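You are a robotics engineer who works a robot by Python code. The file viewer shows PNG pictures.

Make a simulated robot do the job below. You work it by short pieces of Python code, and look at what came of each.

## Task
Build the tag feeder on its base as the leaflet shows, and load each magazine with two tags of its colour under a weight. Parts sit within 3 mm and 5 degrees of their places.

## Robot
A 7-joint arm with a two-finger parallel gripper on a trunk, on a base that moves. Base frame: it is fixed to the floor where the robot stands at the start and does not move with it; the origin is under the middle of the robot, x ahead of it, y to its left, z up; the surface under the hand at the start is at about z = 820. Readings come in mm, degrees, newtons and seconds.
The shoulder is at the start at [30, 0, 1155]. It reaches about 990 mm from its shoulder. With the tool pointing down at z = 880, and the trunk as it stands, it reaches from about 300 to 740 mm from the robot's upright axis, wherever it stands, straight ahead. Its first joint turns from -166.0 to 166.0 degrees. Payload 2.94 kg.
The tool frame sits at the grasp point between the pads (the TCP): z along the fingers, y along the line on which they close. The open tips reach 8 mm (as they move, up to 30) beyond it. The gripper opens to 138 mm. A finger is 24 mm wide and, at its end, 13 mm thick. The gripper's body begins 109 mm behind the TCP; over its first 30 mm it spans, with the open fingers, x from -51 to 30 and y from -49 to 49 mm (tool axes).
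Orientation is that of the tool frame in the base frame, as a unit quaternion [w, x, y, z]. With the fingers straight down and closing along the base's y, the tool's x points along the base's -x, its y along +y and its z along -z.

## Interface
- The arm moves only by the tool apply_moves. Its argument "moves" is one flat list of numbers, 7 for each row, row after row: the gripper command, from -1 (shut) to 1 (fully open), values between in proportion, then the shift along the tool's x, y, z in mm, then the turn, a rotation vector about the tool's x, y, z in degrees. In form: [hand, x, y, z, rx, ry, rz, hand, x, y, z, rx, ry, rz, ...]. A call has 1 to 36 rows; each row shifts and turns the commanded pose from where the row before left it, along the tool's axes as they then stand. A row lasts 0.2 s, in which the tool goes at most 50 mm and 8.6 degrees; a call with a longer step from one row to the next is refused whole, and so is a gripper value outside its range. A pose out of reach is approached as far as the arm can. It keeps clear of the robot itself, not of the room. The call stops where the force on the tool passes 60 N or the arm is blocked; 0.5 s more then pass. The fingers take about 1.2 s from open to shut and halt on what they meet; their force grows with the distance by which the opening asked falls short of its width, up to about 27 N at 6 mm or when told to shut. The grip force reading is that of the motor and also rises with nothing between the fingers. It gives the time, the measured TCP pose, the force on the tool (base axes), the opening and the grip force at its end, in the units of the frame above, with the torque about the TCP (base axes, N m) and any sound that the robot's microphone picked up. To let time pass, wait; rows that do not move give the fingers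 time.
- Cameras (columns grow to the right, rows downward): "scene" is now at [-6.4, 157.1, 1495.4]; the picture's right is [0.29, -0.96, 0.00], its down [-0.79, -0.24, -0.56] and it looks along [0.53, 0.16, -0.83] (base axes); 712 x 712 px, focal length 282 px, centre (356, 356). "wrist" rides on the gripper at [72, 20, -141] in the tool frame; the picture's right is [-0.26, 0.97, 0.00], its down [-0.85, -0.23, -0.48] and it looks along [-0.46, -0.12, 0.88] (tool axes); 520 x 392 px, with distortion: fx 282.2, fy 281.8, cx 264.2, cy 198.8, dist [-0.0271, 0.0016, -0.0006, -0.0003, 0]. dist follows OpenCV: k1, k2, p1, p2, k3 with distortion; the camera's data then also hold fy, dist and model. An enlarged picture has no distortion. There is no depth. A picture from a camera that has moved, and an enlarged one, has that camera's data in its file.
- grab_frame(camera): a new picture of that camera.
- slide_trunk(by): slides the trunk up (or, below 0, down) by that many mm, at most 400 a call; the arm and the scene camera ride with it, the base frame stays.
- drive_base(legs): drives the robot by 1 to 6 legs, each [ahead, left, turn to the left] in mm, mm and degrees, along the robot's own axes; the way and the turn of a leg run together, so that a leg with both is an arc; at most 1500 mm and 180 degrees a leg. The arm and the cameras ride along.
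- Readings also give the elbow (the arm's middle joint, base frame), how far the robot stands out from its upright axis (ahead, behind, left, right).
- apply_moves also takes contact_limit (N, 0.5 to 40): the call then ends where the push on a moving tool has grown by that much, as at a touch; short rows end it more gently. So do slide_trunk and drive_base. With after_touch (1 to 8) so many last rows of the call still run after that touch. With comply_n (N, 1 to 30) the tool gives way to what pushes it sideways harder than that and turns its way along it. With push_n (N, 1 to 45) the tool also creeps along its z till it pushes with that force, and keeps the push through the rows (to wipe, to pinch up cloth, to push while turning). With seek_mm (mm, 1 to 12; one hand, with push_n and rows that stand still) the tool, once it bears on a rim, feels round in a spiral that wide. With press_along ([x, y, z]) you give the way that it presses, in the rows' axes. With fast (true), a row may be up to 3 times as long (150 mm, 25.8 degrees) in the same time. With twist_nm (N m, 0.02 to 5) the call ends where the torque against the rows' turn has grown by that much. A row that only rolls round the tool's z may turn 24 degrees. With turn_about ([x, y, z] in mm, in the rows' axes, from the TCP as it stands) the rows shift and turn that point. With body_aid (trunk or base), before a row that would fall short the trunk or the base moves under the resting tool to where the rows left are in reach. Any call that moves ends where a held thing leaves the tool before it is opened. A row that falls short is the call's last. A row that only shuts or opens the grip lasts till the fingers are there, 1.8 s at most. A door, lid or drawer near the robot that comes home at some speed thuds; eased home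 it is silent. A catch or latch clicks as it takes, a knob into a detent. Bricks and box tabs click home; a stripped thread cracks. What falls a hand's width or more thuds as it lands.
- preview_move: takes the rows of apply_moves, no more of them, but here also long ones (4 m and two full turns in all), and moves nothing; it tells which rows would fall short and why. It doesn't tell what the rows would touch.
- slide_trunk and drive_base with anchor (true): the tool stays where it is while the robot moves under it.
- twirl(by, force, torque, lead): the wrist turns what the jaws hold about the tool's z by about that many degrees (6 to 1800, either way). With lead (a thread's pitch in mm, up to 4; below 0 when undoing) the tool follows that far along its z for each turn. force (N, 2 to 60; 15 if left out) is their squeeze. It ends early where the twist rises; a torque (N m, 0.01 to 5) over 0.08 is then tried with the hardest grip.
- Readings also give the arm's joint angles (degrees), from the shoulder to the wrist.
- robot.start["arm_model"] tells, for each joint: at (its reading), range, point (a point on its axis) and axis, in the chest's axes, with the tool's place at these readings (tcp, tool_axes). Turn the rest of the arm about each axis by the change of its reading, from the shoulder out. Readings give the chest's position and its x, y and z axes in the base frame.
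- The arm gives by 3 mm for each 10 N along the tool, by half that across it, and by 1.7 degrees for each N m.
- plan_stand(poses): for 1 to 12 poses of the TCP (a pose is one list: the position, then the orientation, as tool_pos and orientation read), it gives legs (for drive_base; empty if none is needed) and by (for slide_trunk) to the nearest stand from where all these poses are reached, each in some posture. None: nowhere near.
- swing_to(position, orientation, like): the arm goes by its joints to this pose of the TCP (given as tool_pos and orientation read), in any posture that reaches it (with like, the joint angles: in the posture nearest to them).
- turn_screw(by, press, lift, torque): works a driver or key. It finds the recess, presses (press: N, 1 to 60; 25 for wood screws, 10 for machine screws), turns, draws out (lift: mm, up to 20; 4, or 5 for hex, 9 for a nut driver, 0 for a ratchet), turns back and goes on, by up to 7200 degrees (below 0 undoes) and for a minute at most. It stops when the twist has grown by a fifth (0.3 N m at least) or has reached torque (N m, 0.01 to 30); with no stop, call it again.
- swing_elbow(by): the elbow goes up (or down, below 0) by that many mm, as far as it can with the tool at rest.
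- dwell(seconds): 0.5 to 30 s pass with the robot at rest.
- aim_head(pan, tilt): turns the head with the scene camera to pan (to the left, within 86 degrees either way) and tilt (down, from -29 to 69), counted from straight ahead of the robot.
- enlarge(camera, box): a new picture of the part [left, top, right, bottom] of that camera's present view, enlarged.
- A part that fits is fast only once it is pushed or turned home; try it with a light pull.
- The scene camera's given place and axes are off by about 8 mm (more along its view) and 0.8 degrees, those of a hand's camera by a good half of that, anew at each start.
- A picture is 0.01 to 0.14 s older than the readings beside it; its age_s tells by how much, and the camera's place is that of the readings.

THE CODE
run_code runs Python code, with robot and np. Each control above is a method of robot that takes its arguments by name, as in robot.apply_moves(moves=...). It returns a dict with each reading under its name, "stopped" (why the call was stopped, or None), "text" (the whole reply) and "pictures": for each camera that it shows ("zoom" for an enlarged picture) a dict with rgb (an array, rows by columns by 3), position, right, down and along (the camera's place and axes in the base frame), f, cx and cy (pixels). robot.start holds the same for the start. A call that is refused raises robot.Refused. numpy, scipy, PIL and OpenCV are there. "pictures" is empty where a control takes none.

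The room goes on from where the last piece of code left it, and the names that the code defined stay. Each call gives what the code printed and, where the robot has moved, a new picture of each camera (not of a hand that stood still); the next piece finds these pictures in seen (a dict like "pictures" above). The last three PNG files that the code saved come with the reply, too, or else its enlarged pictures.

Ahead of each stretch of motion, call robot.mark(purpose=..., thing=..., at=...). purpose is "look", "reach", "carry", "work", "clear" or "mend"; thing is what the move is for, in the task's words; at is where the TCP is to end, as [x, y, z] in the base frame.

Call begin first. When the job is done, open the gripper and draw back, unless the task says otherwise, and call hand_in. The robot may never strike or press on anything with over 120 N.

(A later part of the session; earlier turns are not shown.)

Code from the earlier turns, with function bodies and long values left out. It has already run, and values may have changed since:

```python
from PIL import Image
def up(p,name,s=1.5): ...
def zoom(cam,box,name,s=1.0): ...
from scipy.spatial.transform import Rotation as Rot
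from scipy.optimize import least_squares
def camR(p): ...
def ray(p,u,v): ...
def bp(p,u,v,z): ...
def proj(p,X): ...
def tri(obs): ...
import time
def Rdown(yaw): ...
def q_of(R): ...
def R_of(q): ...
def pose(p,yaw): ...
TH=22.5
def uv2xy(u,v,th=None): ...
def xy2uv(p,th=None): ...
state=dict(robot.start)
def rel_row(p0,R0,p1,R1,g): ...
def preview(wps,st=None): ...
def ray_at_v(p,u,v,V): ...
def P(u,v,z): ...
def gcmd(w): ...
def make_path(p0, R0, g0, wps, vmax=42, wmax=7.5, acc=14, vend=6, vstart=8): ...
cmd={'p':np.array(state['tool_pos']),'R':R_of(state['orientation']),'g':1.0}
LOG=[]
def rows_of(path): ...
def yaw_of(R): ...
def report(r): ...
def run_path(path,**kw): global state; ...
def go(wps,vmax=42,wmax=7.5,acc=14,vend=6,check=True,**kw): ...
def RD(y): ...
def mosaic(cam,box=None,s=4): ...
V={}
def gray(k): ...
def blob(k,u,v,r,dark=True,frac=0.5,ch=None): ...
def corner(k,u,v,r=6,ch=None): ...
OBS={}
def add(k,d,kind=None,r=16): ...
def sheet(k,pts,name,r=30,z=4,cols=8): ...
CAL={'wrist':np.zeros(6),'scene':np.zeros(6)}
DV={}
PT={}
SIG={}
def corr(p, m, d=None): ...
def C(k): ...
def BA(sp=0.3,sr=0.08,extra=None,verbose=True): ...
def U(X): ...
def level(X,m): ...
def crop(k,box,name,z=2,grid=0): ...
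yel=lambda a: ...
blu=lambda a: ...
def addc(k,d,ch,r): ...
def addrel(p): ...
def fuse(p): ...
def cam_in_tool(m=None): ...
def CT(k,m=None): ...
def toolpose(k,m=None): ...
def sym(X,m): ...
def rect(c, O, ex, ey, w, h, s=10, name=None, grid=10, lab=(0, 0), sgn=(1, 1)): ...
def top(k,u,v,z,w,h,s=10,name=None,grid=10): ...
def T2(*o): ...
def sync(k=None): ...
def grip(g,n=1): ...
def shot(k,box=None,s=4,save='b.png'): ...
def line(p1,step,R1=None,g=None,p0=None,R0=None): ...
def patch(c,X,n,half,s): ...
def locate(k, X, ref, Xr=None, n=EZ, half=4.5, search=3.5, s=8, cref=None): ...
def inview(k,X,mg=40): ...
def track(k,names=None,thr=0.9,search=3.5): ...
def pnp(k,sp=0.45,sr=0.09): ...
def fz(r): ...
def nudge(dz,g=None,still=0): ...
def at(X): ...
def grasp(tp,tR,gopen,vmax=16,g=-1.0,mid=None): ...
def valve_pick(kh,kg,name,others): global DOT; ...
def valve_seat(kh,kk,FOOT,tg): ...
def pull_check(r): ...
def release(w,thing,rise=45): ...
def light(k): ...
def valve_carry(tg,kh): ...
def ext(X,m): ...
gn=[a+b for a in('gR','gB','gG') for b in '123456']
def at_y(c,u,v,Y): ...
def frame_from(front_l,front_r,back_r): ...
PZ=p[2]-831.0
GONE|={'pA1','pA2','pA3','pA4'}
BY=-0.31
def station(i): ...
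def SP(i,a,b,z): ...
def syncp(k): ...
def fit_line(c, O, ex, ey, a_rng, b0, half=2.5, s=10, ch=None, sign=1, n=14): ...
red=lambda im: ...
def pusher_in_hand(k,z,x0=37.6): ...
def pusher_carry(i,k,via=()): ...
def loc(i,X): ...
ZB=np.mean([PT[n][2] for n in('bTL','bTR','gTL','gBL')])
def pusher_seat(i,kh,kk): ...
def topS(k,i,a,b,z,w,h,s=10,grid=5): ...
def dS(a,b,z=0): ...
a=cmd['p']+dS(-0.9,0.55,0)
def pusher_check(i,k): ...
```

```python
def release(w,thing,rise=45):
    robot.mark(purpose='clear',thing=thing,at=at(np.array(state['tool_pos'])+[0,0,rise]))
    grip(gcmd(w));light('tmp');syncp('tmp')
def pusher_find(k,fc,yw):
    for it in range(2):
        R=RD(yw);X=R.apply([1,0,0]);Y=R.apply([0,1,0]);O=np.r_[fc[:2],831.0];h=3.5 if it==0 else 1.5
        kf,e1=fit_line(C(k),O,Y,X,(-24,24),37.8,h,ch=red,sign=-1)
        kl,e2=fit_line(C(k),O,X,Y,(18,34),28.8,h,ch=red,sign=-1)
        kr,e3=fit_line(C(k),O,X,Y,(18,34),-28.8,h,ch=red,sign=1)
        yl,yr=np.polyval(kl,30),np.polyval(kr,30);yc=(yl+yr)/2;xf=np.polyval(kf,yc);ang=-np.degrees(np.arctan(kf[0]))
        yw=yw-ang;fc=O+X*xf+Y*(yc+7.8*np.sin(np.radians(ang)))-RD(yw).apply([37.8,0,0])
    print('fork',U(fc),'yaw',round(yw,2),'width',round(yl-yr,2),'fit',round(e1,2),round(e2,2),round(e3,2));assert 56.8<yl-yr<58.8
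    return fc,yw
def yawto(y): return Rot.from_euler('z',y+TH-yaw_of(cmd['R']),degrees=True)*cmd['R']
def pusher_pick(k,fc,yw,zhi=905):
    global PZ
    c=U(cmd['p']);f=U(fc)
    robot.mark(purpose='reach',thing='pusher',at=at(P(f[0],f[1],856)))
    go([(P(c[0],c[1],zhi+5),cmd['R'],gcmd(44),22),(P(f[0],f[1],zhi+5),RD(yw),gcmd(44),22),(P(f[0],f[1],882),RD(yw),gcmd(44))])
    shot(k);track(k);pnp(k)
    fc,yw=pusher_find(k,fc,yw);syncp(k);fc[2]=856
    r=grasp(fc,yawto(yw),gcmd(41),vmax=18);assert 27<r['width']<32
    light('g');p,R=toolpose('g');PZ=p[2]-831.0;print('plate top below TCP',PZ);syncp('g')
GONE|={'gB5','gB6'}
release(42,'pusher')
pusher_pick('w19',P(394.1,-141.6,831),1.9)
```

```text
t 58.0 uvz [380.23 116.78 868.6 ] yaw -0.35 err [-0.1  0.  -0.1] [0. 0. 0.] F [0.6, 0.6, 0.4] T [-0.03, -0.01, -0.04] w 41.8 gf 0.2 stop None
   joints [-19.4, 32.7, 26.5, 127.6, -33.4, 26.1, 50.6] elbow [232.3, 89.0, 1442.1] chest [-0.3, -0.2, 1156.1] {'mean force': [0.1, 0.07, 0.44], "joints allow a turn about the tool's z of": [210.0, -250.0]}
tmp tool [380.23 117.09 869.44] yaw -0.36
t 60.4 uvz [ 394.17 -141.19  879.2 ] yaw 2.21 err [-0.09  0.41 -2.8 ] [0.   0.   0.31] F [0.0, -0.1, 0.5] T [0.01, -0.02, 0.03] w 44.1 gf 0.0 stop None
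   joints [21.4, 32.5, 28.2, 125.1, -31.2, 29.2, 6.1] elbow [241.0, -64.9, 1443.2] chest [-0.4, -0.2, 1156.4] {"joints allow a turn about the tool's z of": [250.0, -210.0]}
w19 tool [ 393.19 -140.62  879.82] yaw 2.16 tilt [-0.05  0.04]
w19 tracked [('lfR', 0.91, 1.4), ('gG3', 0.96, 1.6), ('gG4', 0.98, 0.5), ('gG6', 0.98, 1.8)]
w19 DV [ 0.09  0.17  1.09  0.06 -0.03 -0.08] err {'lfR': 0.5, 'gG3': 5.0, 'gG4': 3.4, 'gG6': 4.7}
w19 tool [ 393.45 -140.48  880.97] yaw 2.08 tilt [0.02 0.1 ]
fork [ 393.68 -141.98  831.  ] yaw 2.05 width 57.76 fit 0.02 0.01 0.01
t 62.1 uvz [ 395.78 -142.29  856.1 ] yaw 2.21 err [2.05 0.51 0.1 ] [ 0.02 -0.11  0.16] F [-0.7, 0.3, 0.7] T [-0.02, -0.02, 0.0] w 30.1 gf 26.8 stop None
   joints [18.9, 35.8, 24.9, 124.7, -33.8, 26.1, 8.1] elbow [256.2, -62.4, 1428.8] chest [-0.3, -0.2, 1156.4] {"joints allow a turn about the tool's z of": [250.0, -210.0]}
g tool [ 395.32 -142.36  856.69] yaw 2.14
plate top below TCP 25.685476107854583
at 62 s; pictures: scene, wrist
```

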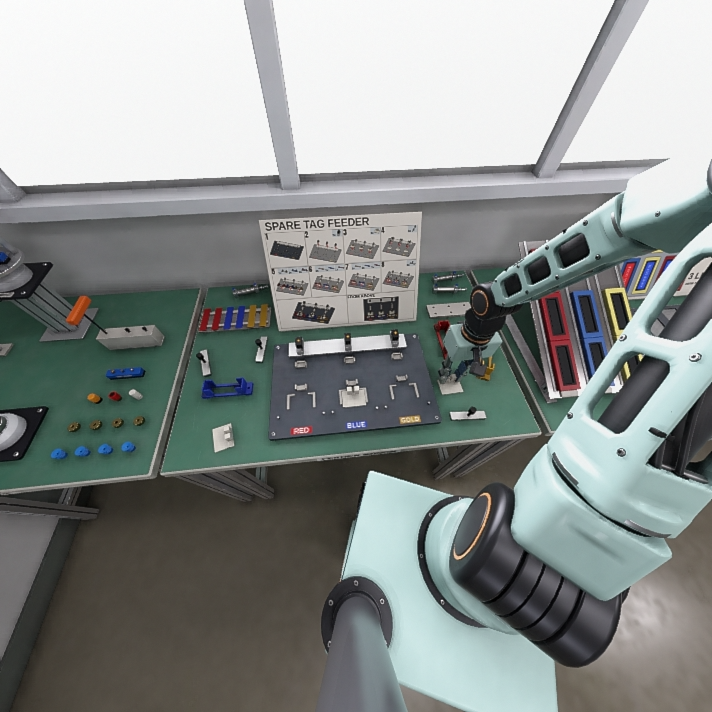

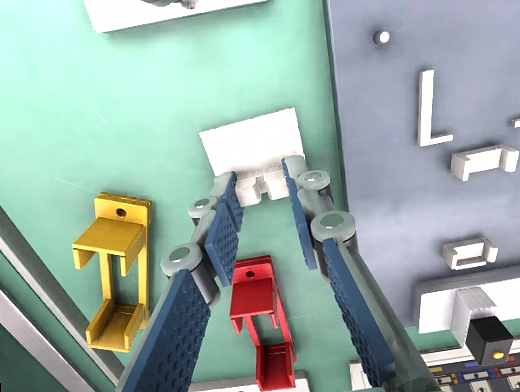

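```python
def ext(X,m):
    cp,_=cam_in_tool(m['wrist']);o=[]
    for grp in (gn,['p1','p2','p3','p4','p5','p6']):
        z=np.array([X[n][2] for n in grp if n in X]);o+=list((z-z.mean())/0.15)
    return np.r_[sym(X,m),(cp[0]-72.35)/0.35,(cp[2]+140.94)/0.05,o]
def pusher_carry(i,k,zhi=912):
    c=U(cmd['p']);tz=ZB+2.5+PZ;t=SP(i,49.3,0,tz)
    robot.mark(purpose='carry',thing='pusher',at=at(t))
    go([(P(c[0],c[1],zhi),cmd['R'],-1,22),(np.r_[t[:2],zhi],RD(BY),-1,25),(t+[0,0,12],RD(BY),-1)],vend=5);shot(k);track(k);pnp(k)
pusher_carry(2,'w20',905)
for kk in('s17',):
    for key in [x for x in OBS if x[0]==kk]: OBS.pop(key)
for kk in ('w17','w17s','w5','w6','w10','w14','w8','w12'):
    for key in [x for x in OBS if x[0]==kk]: OBS.pop(key)
t0=time.time();sd=BA(sp=0.5,sr=0.1,extra=ext,verbose=True);print(cam_in_tool()[0],time.time()-t0)
for n in gn: print(n,loc('RBG'.index(n[1]),PT[n]),end=' ')
ZB=np.mean([PT[n][2] for n in('bTL','bTR','gTL','gBL')]);print('\nZB',ZB)
cen,ang=pusher_in_hand('w20',PZ);p,R=toolpose('w20');print('plate centre',loc(2,p+R.apply(cen))-[33.5,0,ZB],'yaw',yaw_of(R)-TH-ang-BY)
Image.fromarray(np.vstack([topS('w19',2,38,-10,844,45,28,12),topS('w16',2,38,-10,844,45,28,12)])).save('z1.png')
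```

```text
t 64.1 uvz [379.05 -14.13 879.5 ] yaw -0.35 err [-0.33  0.53 -1.06] [ 0.11  0.02 -0.04] F [-0.2, 0.3, -0.5] T [0.01, 0.02, 0.02] w 30.1 gf 27.4 stop None
   joints [2.7, 29.0, 27.6, 132.1, -31.7, 25.1, 29.0] elbow [230.9, 6.9, 1452.5] chest [-0.2, -0.1, 1155.6] {"joints allow a turn about the tool's z of": [230.0, -230.0]}
w20 tool [378.76 -14.37 878.66] yaw -0.43 tilt [-0.03  0.14]
w20 tracked [('gBR', 0.97, 0.5), ('gTL', 0.99, 0.4), ('gTR', 0.98, 0.5), ('lfM', 0.99, 0.3), ('lfR', 0.98, 0.5), ('p6', 0.94, 0.4), ('gB3', 0.95, 0.9), ('gG5', 0.92, 3.4)]
w20 DV [ 0.03 -0.08  0.73  0.02  0.14 -0.01] err {'gBR': 0.6, 'gTL': 1.8, 'gTR': 0.9, 'lfM': 0.5, 'lfR': 0.7, 'p6': 1.4, 'gB3': 3.3, 'gG5': 19.5}
w20 tool [378.44 -14.3  879.2 ] yaw -0.44 tilt [-0.1   0.21]
wrist [ 0.28 -0.12  0.52  0.04  0.11 -0.02] +- [0.33 0.28 0.16 0.08 0.07 0.06] 
scene [-2.81 -7.13  0.44 -0.51  0.65  0.29] +- [1.16 1.26 0.71 0.12 0.1  0.09] cost 97.8
s0 [ 0.02  0.11 -0.01 -0.01  0.01 -0.01] rms 0.47 0.68 worst rTL 2.2
s2 [ 0.   -0.09  0.02  0.   -0.   -0.  ] rms 0.24 0.34 worst lfR2 1.0
w0 [-0.11 -0.05  0.54 -0.02 -0.01 -0.  ] rms 0.5 0.59 worst bBR 1.6
w1 [-0.07 -0.19 -0.73  0.02  0.04 -0.  ] rms 0.33 0.29 worst gG5 1.6
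w11 [ 0.01  0.39 -0.04  0.06  0.01  0.04] rms 0.12 0.27 worst c2b 0.4
w13 [ 0.2  -0.19  0.05  0.02 -0.03 -0.04] rms 0.11 0.27 worst pA1 0.5
w15 [ 0.05 -0.24  0.21 -0.01 -0.03 -0.04] rms 0.11 0.25 worst c1b 0.4
w16 [-0.14  0.73 -0.6   0.04 -0.04  0.22] rms 0.52 0.4 worst gG5 2.0
w18 [ 0.13  0.11 -0.56  0.01 -0.01 -0.  ] rms 0.13 0.2 worst bBR 0.6
w19 [ 0.21  0.05  1.    0.05 -0.05 -0.05] rms 0.68 0.88 worst gG6 1.9
w2 [-0.06 -0.21  0.2  -0.07 -0.01 -0.06] rms 0.14 0.23 worst pA4 0.5
w20 [ 0.09 -0.1   0.51  0.    0.11 -0.  ] rms 5.43 2.48 worst gG5 16.8
w3 [-0.21 -0.   -0.11 -0.02  0.03  0.04] rms 0.05 0.25 worst vM 0.3
w4 [ 0.32 -0.07 -0.14 -0.01 -0.03  0.01] rms 0.14 0.31 worst lfM 0.5
w7 [-0.01 -0.07 -0.17 -0.    0.    0.  ] rms 0.09 0.24 worst vR 0.3
w9 [-0.39 -0.14 -0.04 -0.06  0.02 -0.05] rms 0.1 0.21 worst lfR 0.4
[  72.46   20.18 -140.94] 10.822118520736694
gR1 [ 19.11  28.76 843.81] gR2 [ 20.08  34.76 843.8 ] gR3 [ 19.42 -35.33 843.79] gR4 [ 20.02 -29.8  843.81] gR5 [ 60.01  34.93 843.81] gR6 [ 59.91 -34.83 843.83] gB1 [ 19.54  29.82 843.81] gB2 [ 19.98  35.05 843.8 ] gB3 [ 19.81 -34.68 843.73] gB4 [ 19.99 -29.13 843.81] gB5 [ 59.7   35.08 843.81] gB6 [ 59.97 -34.14 843.81] gG1 [ 19.72  29.93 843.82] gG2 [ 19.83  35.51 843.79] gG3 [ 19.8  -34.53 843.59] gG4 [ 19.78 -29.06 843.83] gG5 [ 59.16  34.09 843.94] gG6 [ 59.4  -34.46 843.96] 
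ZB 840.2312523177868
front x 38.88 y 28.92 -28.96 width 57.88 angle about tool z 0.1 fit 0.01 0.01 0.01
plate centre [-2.01  0.3  10.63] yaw -0.22350796607619589
at 64 s; pictures: scene, wrist, z1.png
```

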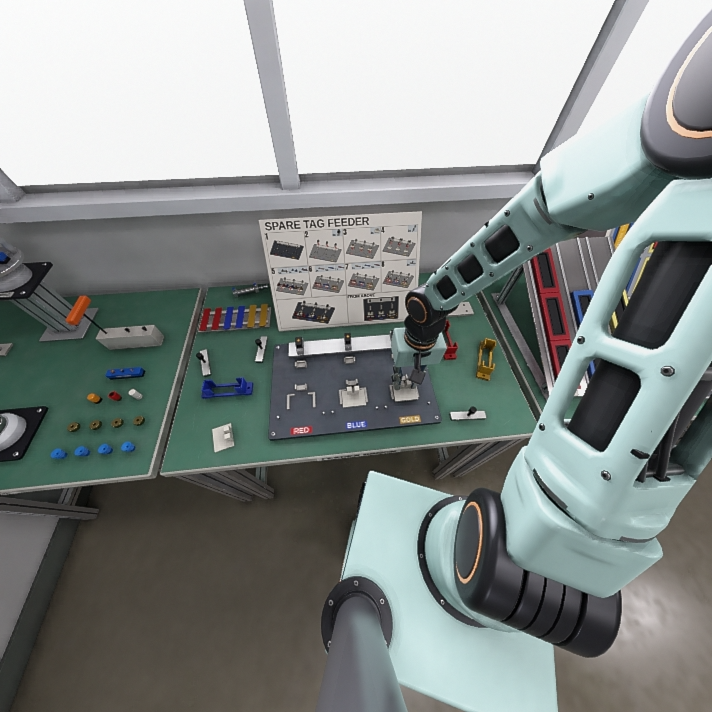

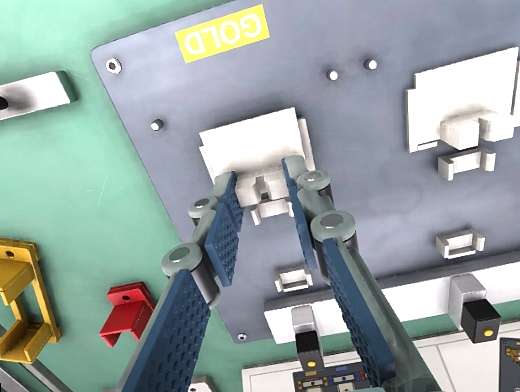

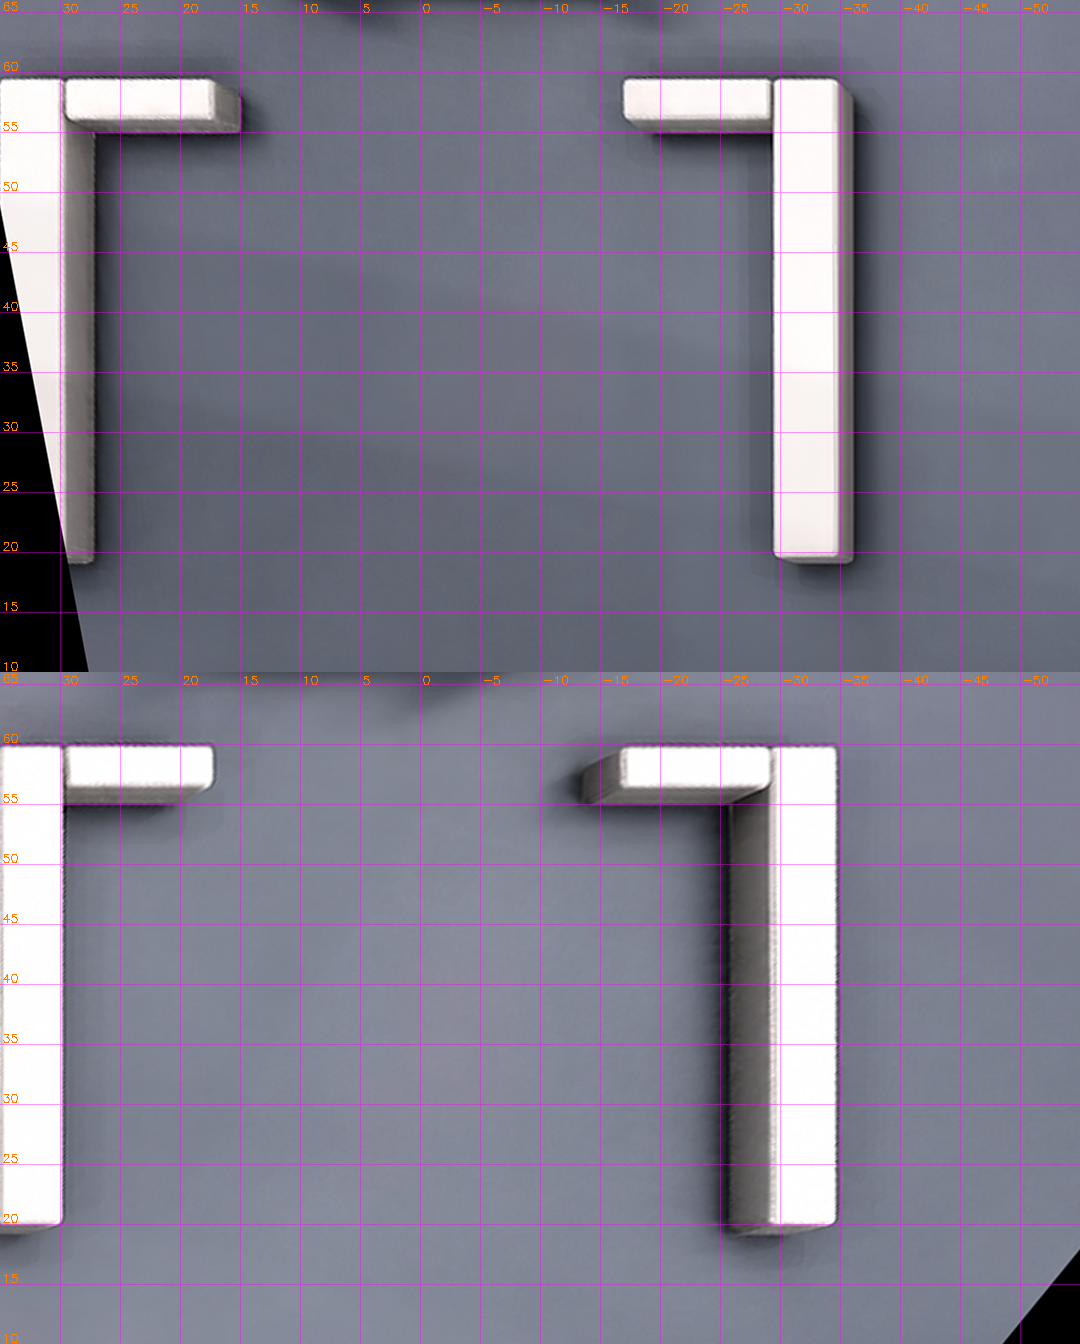

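```python
OBS.pop(('w20','gG5'),None)
# flat marks on the labels, for finding the hand's place
for i,nm,refs in((0,'LR',['w0','s0']),(1,'LB',['w16','w1','w18','s0']),(2,'LG',['w20','w1','s0'])):
    for j,b in enumerate((-14,0,14)):
        n=nm+str(j);PT[n]=SP(i,-35.5,b,ZB)
        for k in refs:
            if not inview(k,PT[n],30): continue
            rf=[x for x in refs if (x,n) in OBS]
            if not rf: OBS[(k,n)]=tuple(proj(C(k),PT[n])[0]);continue
            X,sc=locate(k,PT[n],rf[0],search=2)
            if sc>0.85: OBS[(k,n)]=tuple(proj(C(k),X)[0]);print(n,k,round(sc,2),U(X-PT[n]))
def fix(k,names=None,sp=0.5,sr=0.1):
    track(k,names,thr=0.87,search=3.0)
    for it in range(4):
        ns=[n for kk,n in OBS if kk==k and n in PT]
        if not ns: break
        X=np.array([PT[n] for n in ns]);uv=np.array([OBS[(k,n)] for n in ns]);sg=np.array([SIG.get((k,n),SIG.get(n,0.8)) for n in ns])[:,None]*1.3
        f=lambda d:np.r_[d[:3]/sp,d[3:]/sr,((proj(corr(V[k],CAL[V[k]['cam']],d),X)-uv)/sg).ravel()]
        DV[k]=least_squares(f,np.zeros(6),loss='soft_l1',f_scale=1.0).x
        e=np.linalg.norm(proj(C(k),X)-uv,axis=1)/(sg[:,0]/1.04)
        if e.max()<2.6: break
        OBS.pop((k,ns[e.argmax()]))
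    if ns: print(k,'n',len(ns),'DV',DV[k],'err mean',e.mean().round(2),'max',e.max().round(1))
    if V[k]['cam']=='wrist':
        p,R=toolpose(k);print(k,'tool',U(p),'yaw',round(yaw_of(R)-TH,2),'tilt',np.degrees(xy2uv(R.apply([0,0,1]))))
_track=track
import io,contextlib
def track(*a,**k):
    with contextlib.redirect_stdout(io.StringIO()): _track(*a,**k)
fix('w20')
PA=33.4
def pusher_check(i,k):
    shot(k,[0,0,520,190],save=None);fix(k)
    cen,ang=pusher_in_hand(k,PZ);p,R=toolpose(k);e=loc(i,p+R.apply(cen))-[PA,0.1,ZB];print('plate centre',e,'yaw',yaw_of(R)-TH-ang-BY)
    Image.fromarray(topS(k,i,35,0,843.5,45,25,12)).save('z1.png');return e
def pusher_seat(i,kh,kk):
    cen,ang=pusher_in_hand(kh,PZ);syncp(kh);p,R=toolpose(kh);tgt=SP(i,PA,0.1,ZB)
    dy=BY-(yaw_of(R)-TH-ang);dy=dy if abs(dy)>0.3 else 0;Rz=Rot.from_euler('z',dy,degrees=True)
    seat=tgt-(Rz*R).apply(cen);print('shift',U(seat-p),'turn',dy)
    run_path(line(seat+[0,0,7.5],3.0,R1=Rz*cmd['R'])+line(seat+[0,0,6],3,p0=seat+[0,0,7.5],R0=Rz*cmd['R']))
    e=pusher_check(i,kk)
    if np.hypot(*e[:2])>1.5: return None
    syncp(kk);a=cmd['p']+dS(-e[0],-e[1],-0.5)
    r=run_path([(a,cmd['R'],-1)]+line(a-[0,0,e[2]+3.5],2,p0=a),contact_limit=4)
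    return pusher_check(i,kk+'s')
e=pusher_seat(2,'w20','w21')
```

```text
LR0 s0 0.98 [-0.2   0.33  0.  ]
LR1 s0 0.97 [-0.19  0.25  0.  ]
LR2 s0 0.98 [-0.22  0.31  0.  ]
LB0 w1 1.0 [-0.04 -0.01  0.  ]
LB0 w18 0.99 [ 0.   -0.02  0.  ]
LB0 s0 0.97 [-0.21  0.06  0.  ]
LB1 w1 0.99 [-0.02 -0.    0.  ]
LB1 w18 1.0 [ 0.02 -0.02  0.  ]
LB1 s0 0.99 [-0.12  0.12  0.  ]
LB2 w1 0.99 [-0.04  0.    0.  ]
LB2 w18 1.0 [0.   0.01 0.  ]
LB2 s0 0.97 [-0.18  0.14  0.  ]
LG0 w1 0.99 [-0.09  0.05  0.  ]
LG0 s0 0.97 [-0.29  0.31  0.  ]
LG1 w1 0.99 [-0.06  0.04  0.  ]
LG1 s0 0.98 [-0.29  0.29  0.  ]
LG2 w1 0.99 [-0.04  0.03  0.  ]
LG2 s0 0.97 [-0.27  0.27  0.  ]
w20 n 11 DV [-0.09 -0.18  0.2   0.02  0.06  0.  ] err mean 0.55 max 2.3
w20 tool [378.49 -14.39 878.79] yaw -0.43 tilt [-0.02  0.19]
front x 38.88 y 28.92 -28.96 width 57.88 angle about tool z 0.1 fit 0.01 0.01 0.01
shift [  1.95  -0.22 -10.38] turn 0
t 65.1 uvz [380.63 -16.3  875.  ] yaw -0.35 err [ 0.83 -1.5   0.59] [0.11 0.02 0.07] F [-0.5, 0.4, 0.2] T [0.02, -0.05, 0.0] w 30.1 gf 27.1 stop None
   joints [2.3, 29.7, 27.0, 131.6, -32.2, 24.8, 29.1] elbow [238.4, 8.5, 1454.7] chest [-0.3, -0.2, 1155.7] {"joints allow a turn about the tool's z of": [230.0, -230.0]}
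w21 tool [380.86 -15.87 875.65] yaw -0.36 tilt [-0.08  0.15]
w21 n 9 DV [ 0.3   0.09 -0.09  0.09 -0.03 -0.01] err mean 0.55 max 2.2
w21 tool [381.33 -15.73 875.62] yaw -0.37 tilt [0.05 0.24]
front x 38.87 y 28.94 -28.96 width 57.9 angle about tool z 0.07 fit 0.01 0.0 0.01
plate centre [ 0.93 -1.09  7.19] yaw -0.13252878877073088
t 66.9 uvz [380.3  -13.46 868.5 ] yaw -0.35 err [-0.55  1.05  4.07] [0.11 0.02 0.02] F [0.4, 0.4, 0.7] T [0.01, -0.02, 0.0] w 30.1 gf 27.4 stop stopped in row 7: the force on the tool changed by as much as was asked; the commanded pose now lies on the row's line, as far along as the tool got
   joints [0.9, 30.6, 25.6, 131.8, -33.1, 23.6, 30.3] elbow [240.2, 11.6, 1449.6] chest [-0.3, -0.2, 1155.6] {"joints allow a turn about the tool's z of": [230.0, -230.0], 'stopped in row 7': "the force on the tool changed by as much as was asked; the commanded pose now lies on the row's line, as far along as the tool got"}
w21s tool [380.31 -14.52 868.86] yaw -0.38 tilt [0.01 0.13]
w21s n 8 DV [-0.05  0.22 -0.18  0.06  0.01  0.  ] err mean 0.33 max 0.5
w21s tool [380.38 -14.17 868.68] yaw -0.37 tilt [0.07 0.17]
front x 38.42 y 28.73 -28.96 width 57.7 angle about tool z 0.06 fit 0.02 0.07 0.01
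plate centre [0.44 0.33 0.24] yaw -0.12250204011939447
at 67 s; pictures: scene, wrist, z1.png
```

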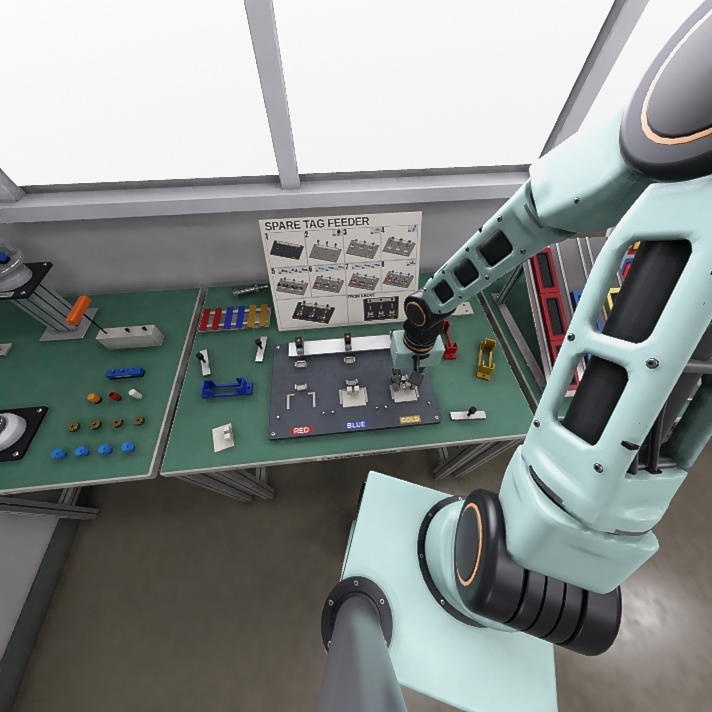

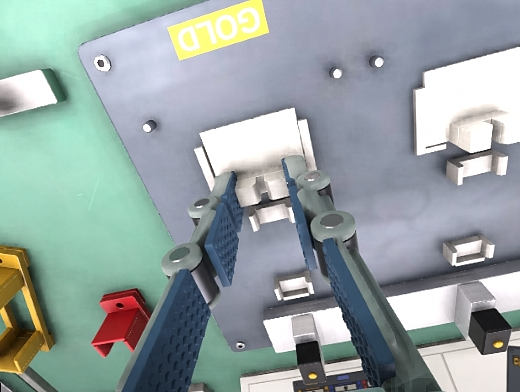

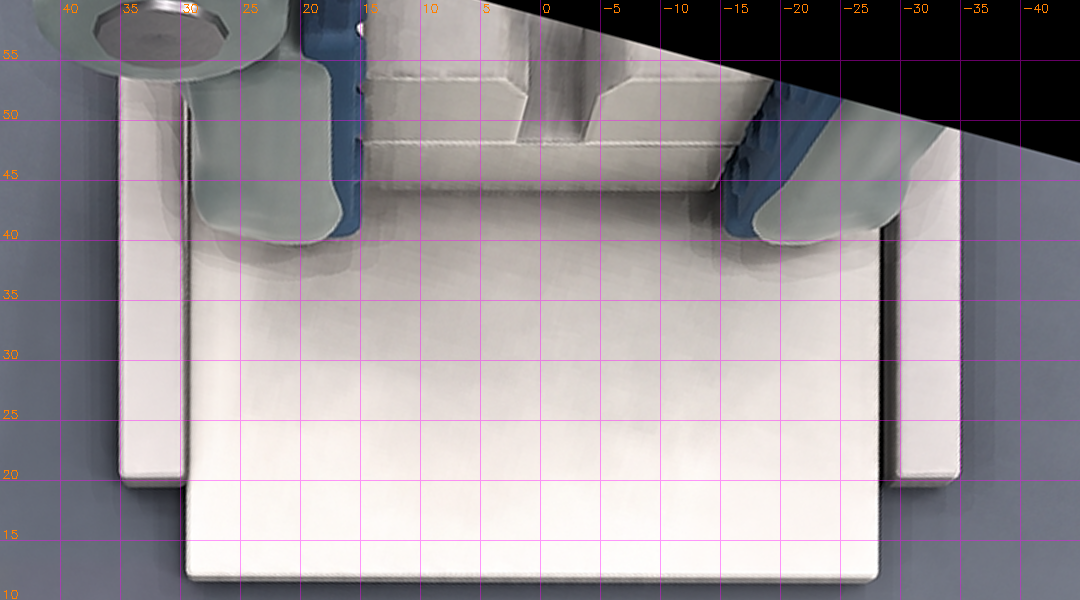

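```python
GONE|={'gG5','gG6'}
pnp=lambda k:fix(k)
release(42,'pusher')
pusher_pick('w22',P(305.6,421.6,831),-75.9)
pusher_carry(0,'w23',905)
cen,ang=pusher_in_hand('w23',PZ);p,R=toolpose('w23');print('plate centre',loc(0,p+R.apply(cen))-[PA,0,ZB],'yaw',yaw_of(R)-TH-ang-BY)
Image.new('RGB',(8,8)).save('x.png')
```

```text
t 67.5 uvz [380.3  -13.46 868.5 ] yaw -0.35 err [0. 0. 0.] [0. 0. 0.] F [-0.2, 0.2, 0.0] T [0.0, -0.02, -0.04] w 41.9 gf 0.1 stop None
   joints [0.9, 30.6, 25.6, 131.8, -33.1, 23.6, 30.2] elbow [240.2, 11.6, 1449.6] chest [-0.3, -0.2, 1155.7] {'mean force': [0.03, -0.21, 0.24], "joints allow a turn about the tool's z of": [230.0, -230.0]}
tmp tool [380.26 -14.5  868.86] yaw -0.38
t 71.0 uvz [307.77 422.91 879.5 ] yaw -76.09 err [ 1.5   2.04 -2.5 ] [-0.62 -0.2  -0.19] F [-0.2, -0.1, -0.2] T [-0.01, 0.01, 0.0] w 43.8 gf 0.0 stop None
   joints [-71.4, 42.8, 11.4, 98.0, -12.2, 40.9, 142.8] elbow [109.6, 259.7, 1395.3] chest [0.7, -0.7, 1156.0] {"joints allow a turn about the tool's z of": [60.0, -350.0]}
w22 tool [306.96 422.65 879.69] yaw -76.16 tilt [ 0.18 -0.54]
w22 n 12 DV [ 0.22 -0.3  -0.12  0.03  0.04  0.01] err mean 0.69 max 1.6
w22 tool [307.   422.4  879.51] yaw -76.15 tilt [-0.06 -0.52]
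fork [306.15 421.98 831.  ] yaw -75.68 width 57.71 fit 0.01 0.01 0.01
t 72.3 uvz [306.2  421.73 856.8 ] yaw -75.63 err [ 0.14 -0.22  0.8 ] [-0.26  0.    0.05] F [-0.2, -0.2, 0.0] T [0.02, 0.02, -0.04] w 29.9 gf 26.9 stop None
   joints [-70.8, 45.4, 12.1, 98.3, -14.1, 37.9, 143.7] elbow [114.8, 266.5, 1385.7] chest [0.7, -0.8, 1156.2] {"joints allow a turn about the tool's z of": [70.0, -350.0]}
g tool [305.92 421.4  857.08] yaw -75.7
plate top below TCP 26.076552522226848
t 75.8 uvz [380.37 249.86 882.4 ] yaw -0.35 err [-0.47  0.32  1.59] [ 0.04 -0.22 -0.04] F [-0.8, 0.3, 0.0] T [0.01, 0.0, -0.01] w 29.9 gf 26.9 stop None
   joints [-35.4, 37.6, 28.8, 115.1, -31.3, 34.9, 63.2] elbow [217.4, 153.0, 1421.8] chest [-1.4, 0.0, 1154.1] {"joints allow a turn about the tool's z of": [180.0, -260.0]}
w23 tool [380.55 249.49 881.6 ] yaw -0.36 tilt [0.17 0.03]
w23 n 14 DV [ 0.03 -0.73 -1.28  0.04  0.04  0.01] err mean 0.75 max 2.7
w23 tool [380.24 248.96 880.27] yaw -0.35 tilt [0.14 0.02]
front x 38.62 y 28.96 -29.18 width 58.15 angle about tool z 0.06 fit 0.01 0.01 0.01
plate centre [-1.29 -0.53 11.42] yaw -0.09833801331006226
at 76 s; pictures: scene, wrist, x.png
```

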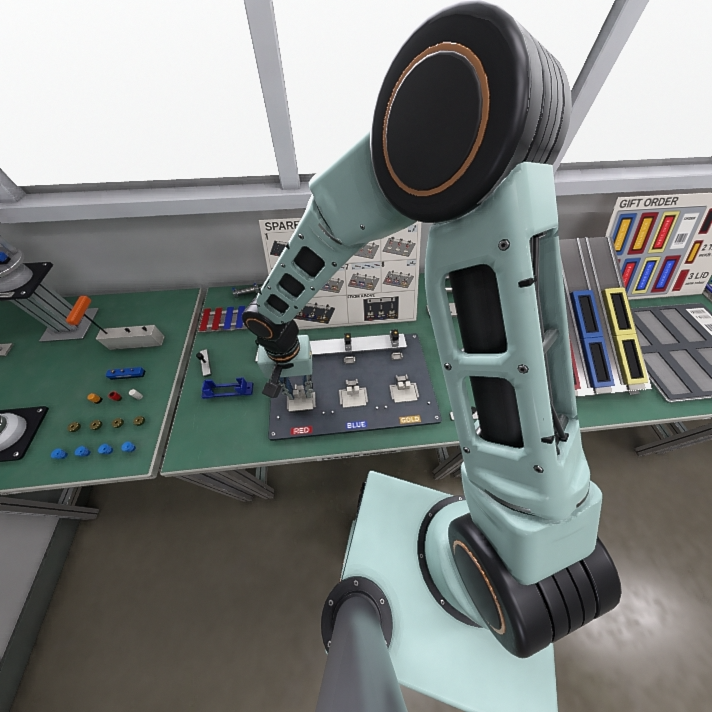

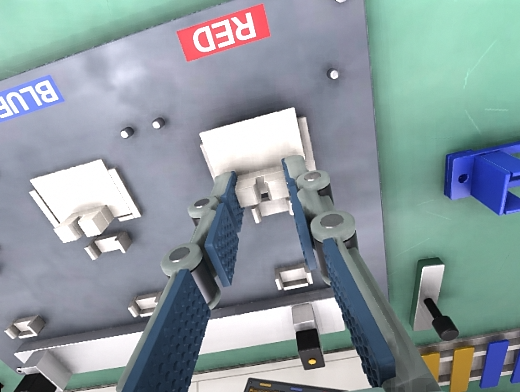

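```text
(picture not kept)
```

```python
sd=BA(sp=0.5,sr=0.1,extra=ext,verbose=False);print(cam_in_tool()[0],DV['w23'],DV['w22'])
ZB=np.mean([PT[n][2] for n in('bTL','bTR','gTL','gBL')]);print('ZB',ZB)
PZ-=0.4
e=pusher_seat(0,'w23','w24')
```

```text
[  72.46   20.13 -140.94] [-0.12 -0.41 -0.93  0.    0.05  0.01] [ 0.19 -0.14 -0.    0.02  0.05 -0.  ]
ZB 840.4002201916629
front x 38.73 y 28.96 -29.04 width 58.0 angle about tool z 0.06 fit 0.0 0.01 0.01
shift [  1.43   0.29 -11.99] turn 0
t 76.6 uvz [382.42 250.63 873.8 ] yaw -0.35 err [ 0.33  1.35 -0.81] [ 0.04 -0.23 -0.01] F [-0.4, 0.0, -0.5] T [0.0, -0.03, 0.02] w 29.9 gf 26.9 stop None
   joints [-35.9, 38.4, 28.2, 114.8, -31.7, 34.3, 63.6] elbow [220.7, 160.8, 1416.4] chest [-1.3, 0.1, 1154.1] {"joints allow a turn about the tool's z of": [180.0, -260.0]}
w24 tool [382.12 250.46 874.53] yaw -0.37 tilt [0.16 0.02]
w24 n 12 DV [ 0.06 -0.41  0.12 -0.02 -0.01  0.02] err mean 0.28 max 0.6
w24 tool [382.03 250.04 874.67] yaw -0.36 tilt [ 0.16 -0.06]
front x 38.73 y 28.94 -29.02 width 57.96 angle about tool z 0.07 fit 0.01 0.01 0.02
plate centre [0.44 0.51 6.04] yaw -0.11393890267172274
t 78.5 uvz [382.66 250.42 867.4 ] yaw -0.35 err [0.64 1.24 2.78] [ 0.04 -0.23  0.  ] F [-0.1, -0.1, -0.4] T [0.03, -0.02, -0.01] w 29.9 gf 27.1 stop stopped in row 6: the force on the tool changed by as much as was asked; the commanded pose now lies on the row's line, as far along as the tool got
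   joints [-36.3, 39.1, 27.5, 114.9, -32.2, 33.5, 63.9] elbow [222.5, 161.8, 1416.3] chest [-1.3, 0.0, 1154.1] {"joints allow a turn about the tool's z of": [180.0, -260.0], 'stopped in row 6': "the force on the tool changed by as much as was asked; the commanded pose now lies on the row's line, as far along as the tool got"}
w24s tool [382.2  249.59 867.95] yaw -0.42 tilt [ 0.18 -0.  ]
w24s n 12 DV [-0.01 -0.65  0.27  0.    0.01  0.06] err mean 0.41 max 0.9
w24s tool [381.95 249.09 868.22] yaw -0.36 tilt [ 0.16 -0.07]
front x 38.67 y 28.91 -28.99 width 57.9 angle about tool z 0.0 fit 0.06 0.02 0.03
plate centre [ 0.42 -0.43 -0.41] yaw -0.050765802834933316
at 78 s; pictures: scene, wrist, z1.png
```

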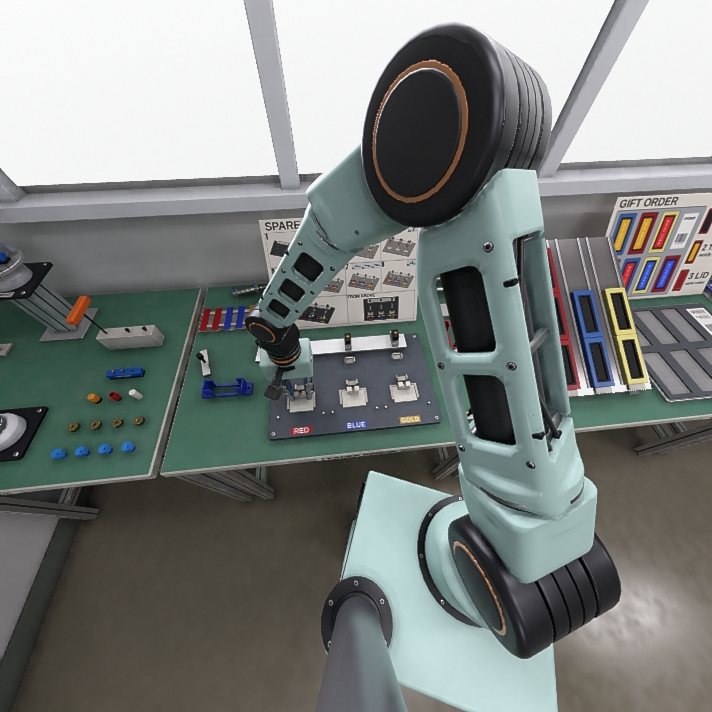

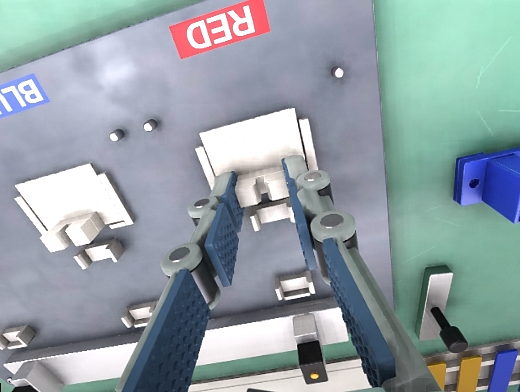

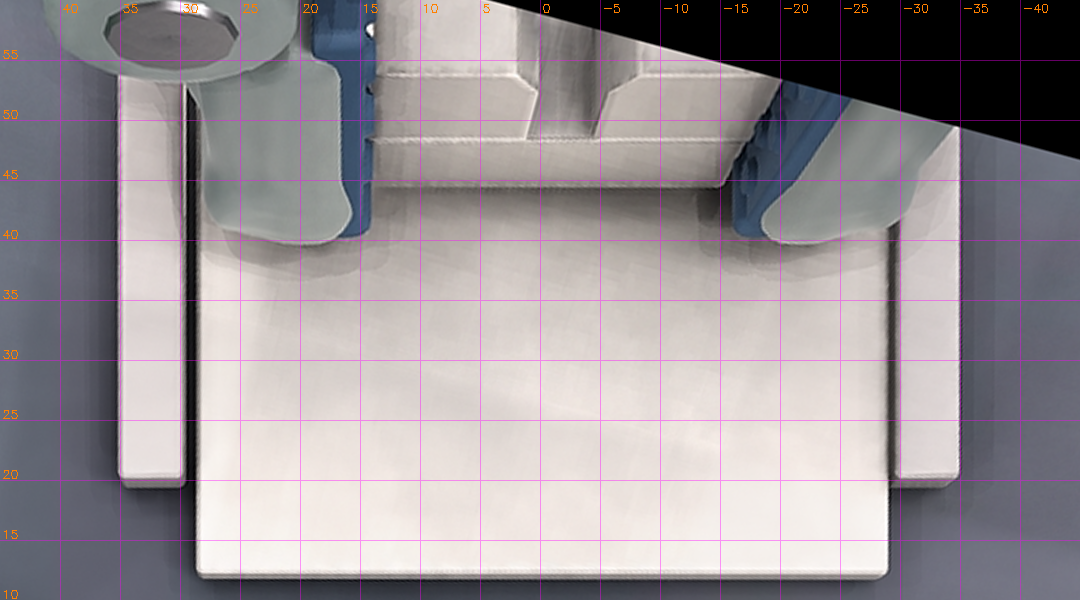

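```python
V['s24']=mosaic('scene',[0,120,712,300],3)
Image.fromarray(V['s24']['rgb']).save('a.png')
Image.fromarray(V['w11']['rgb']).save('b.png')
```

```text
at 78 s; pictures: none, as the robot has not moved
```

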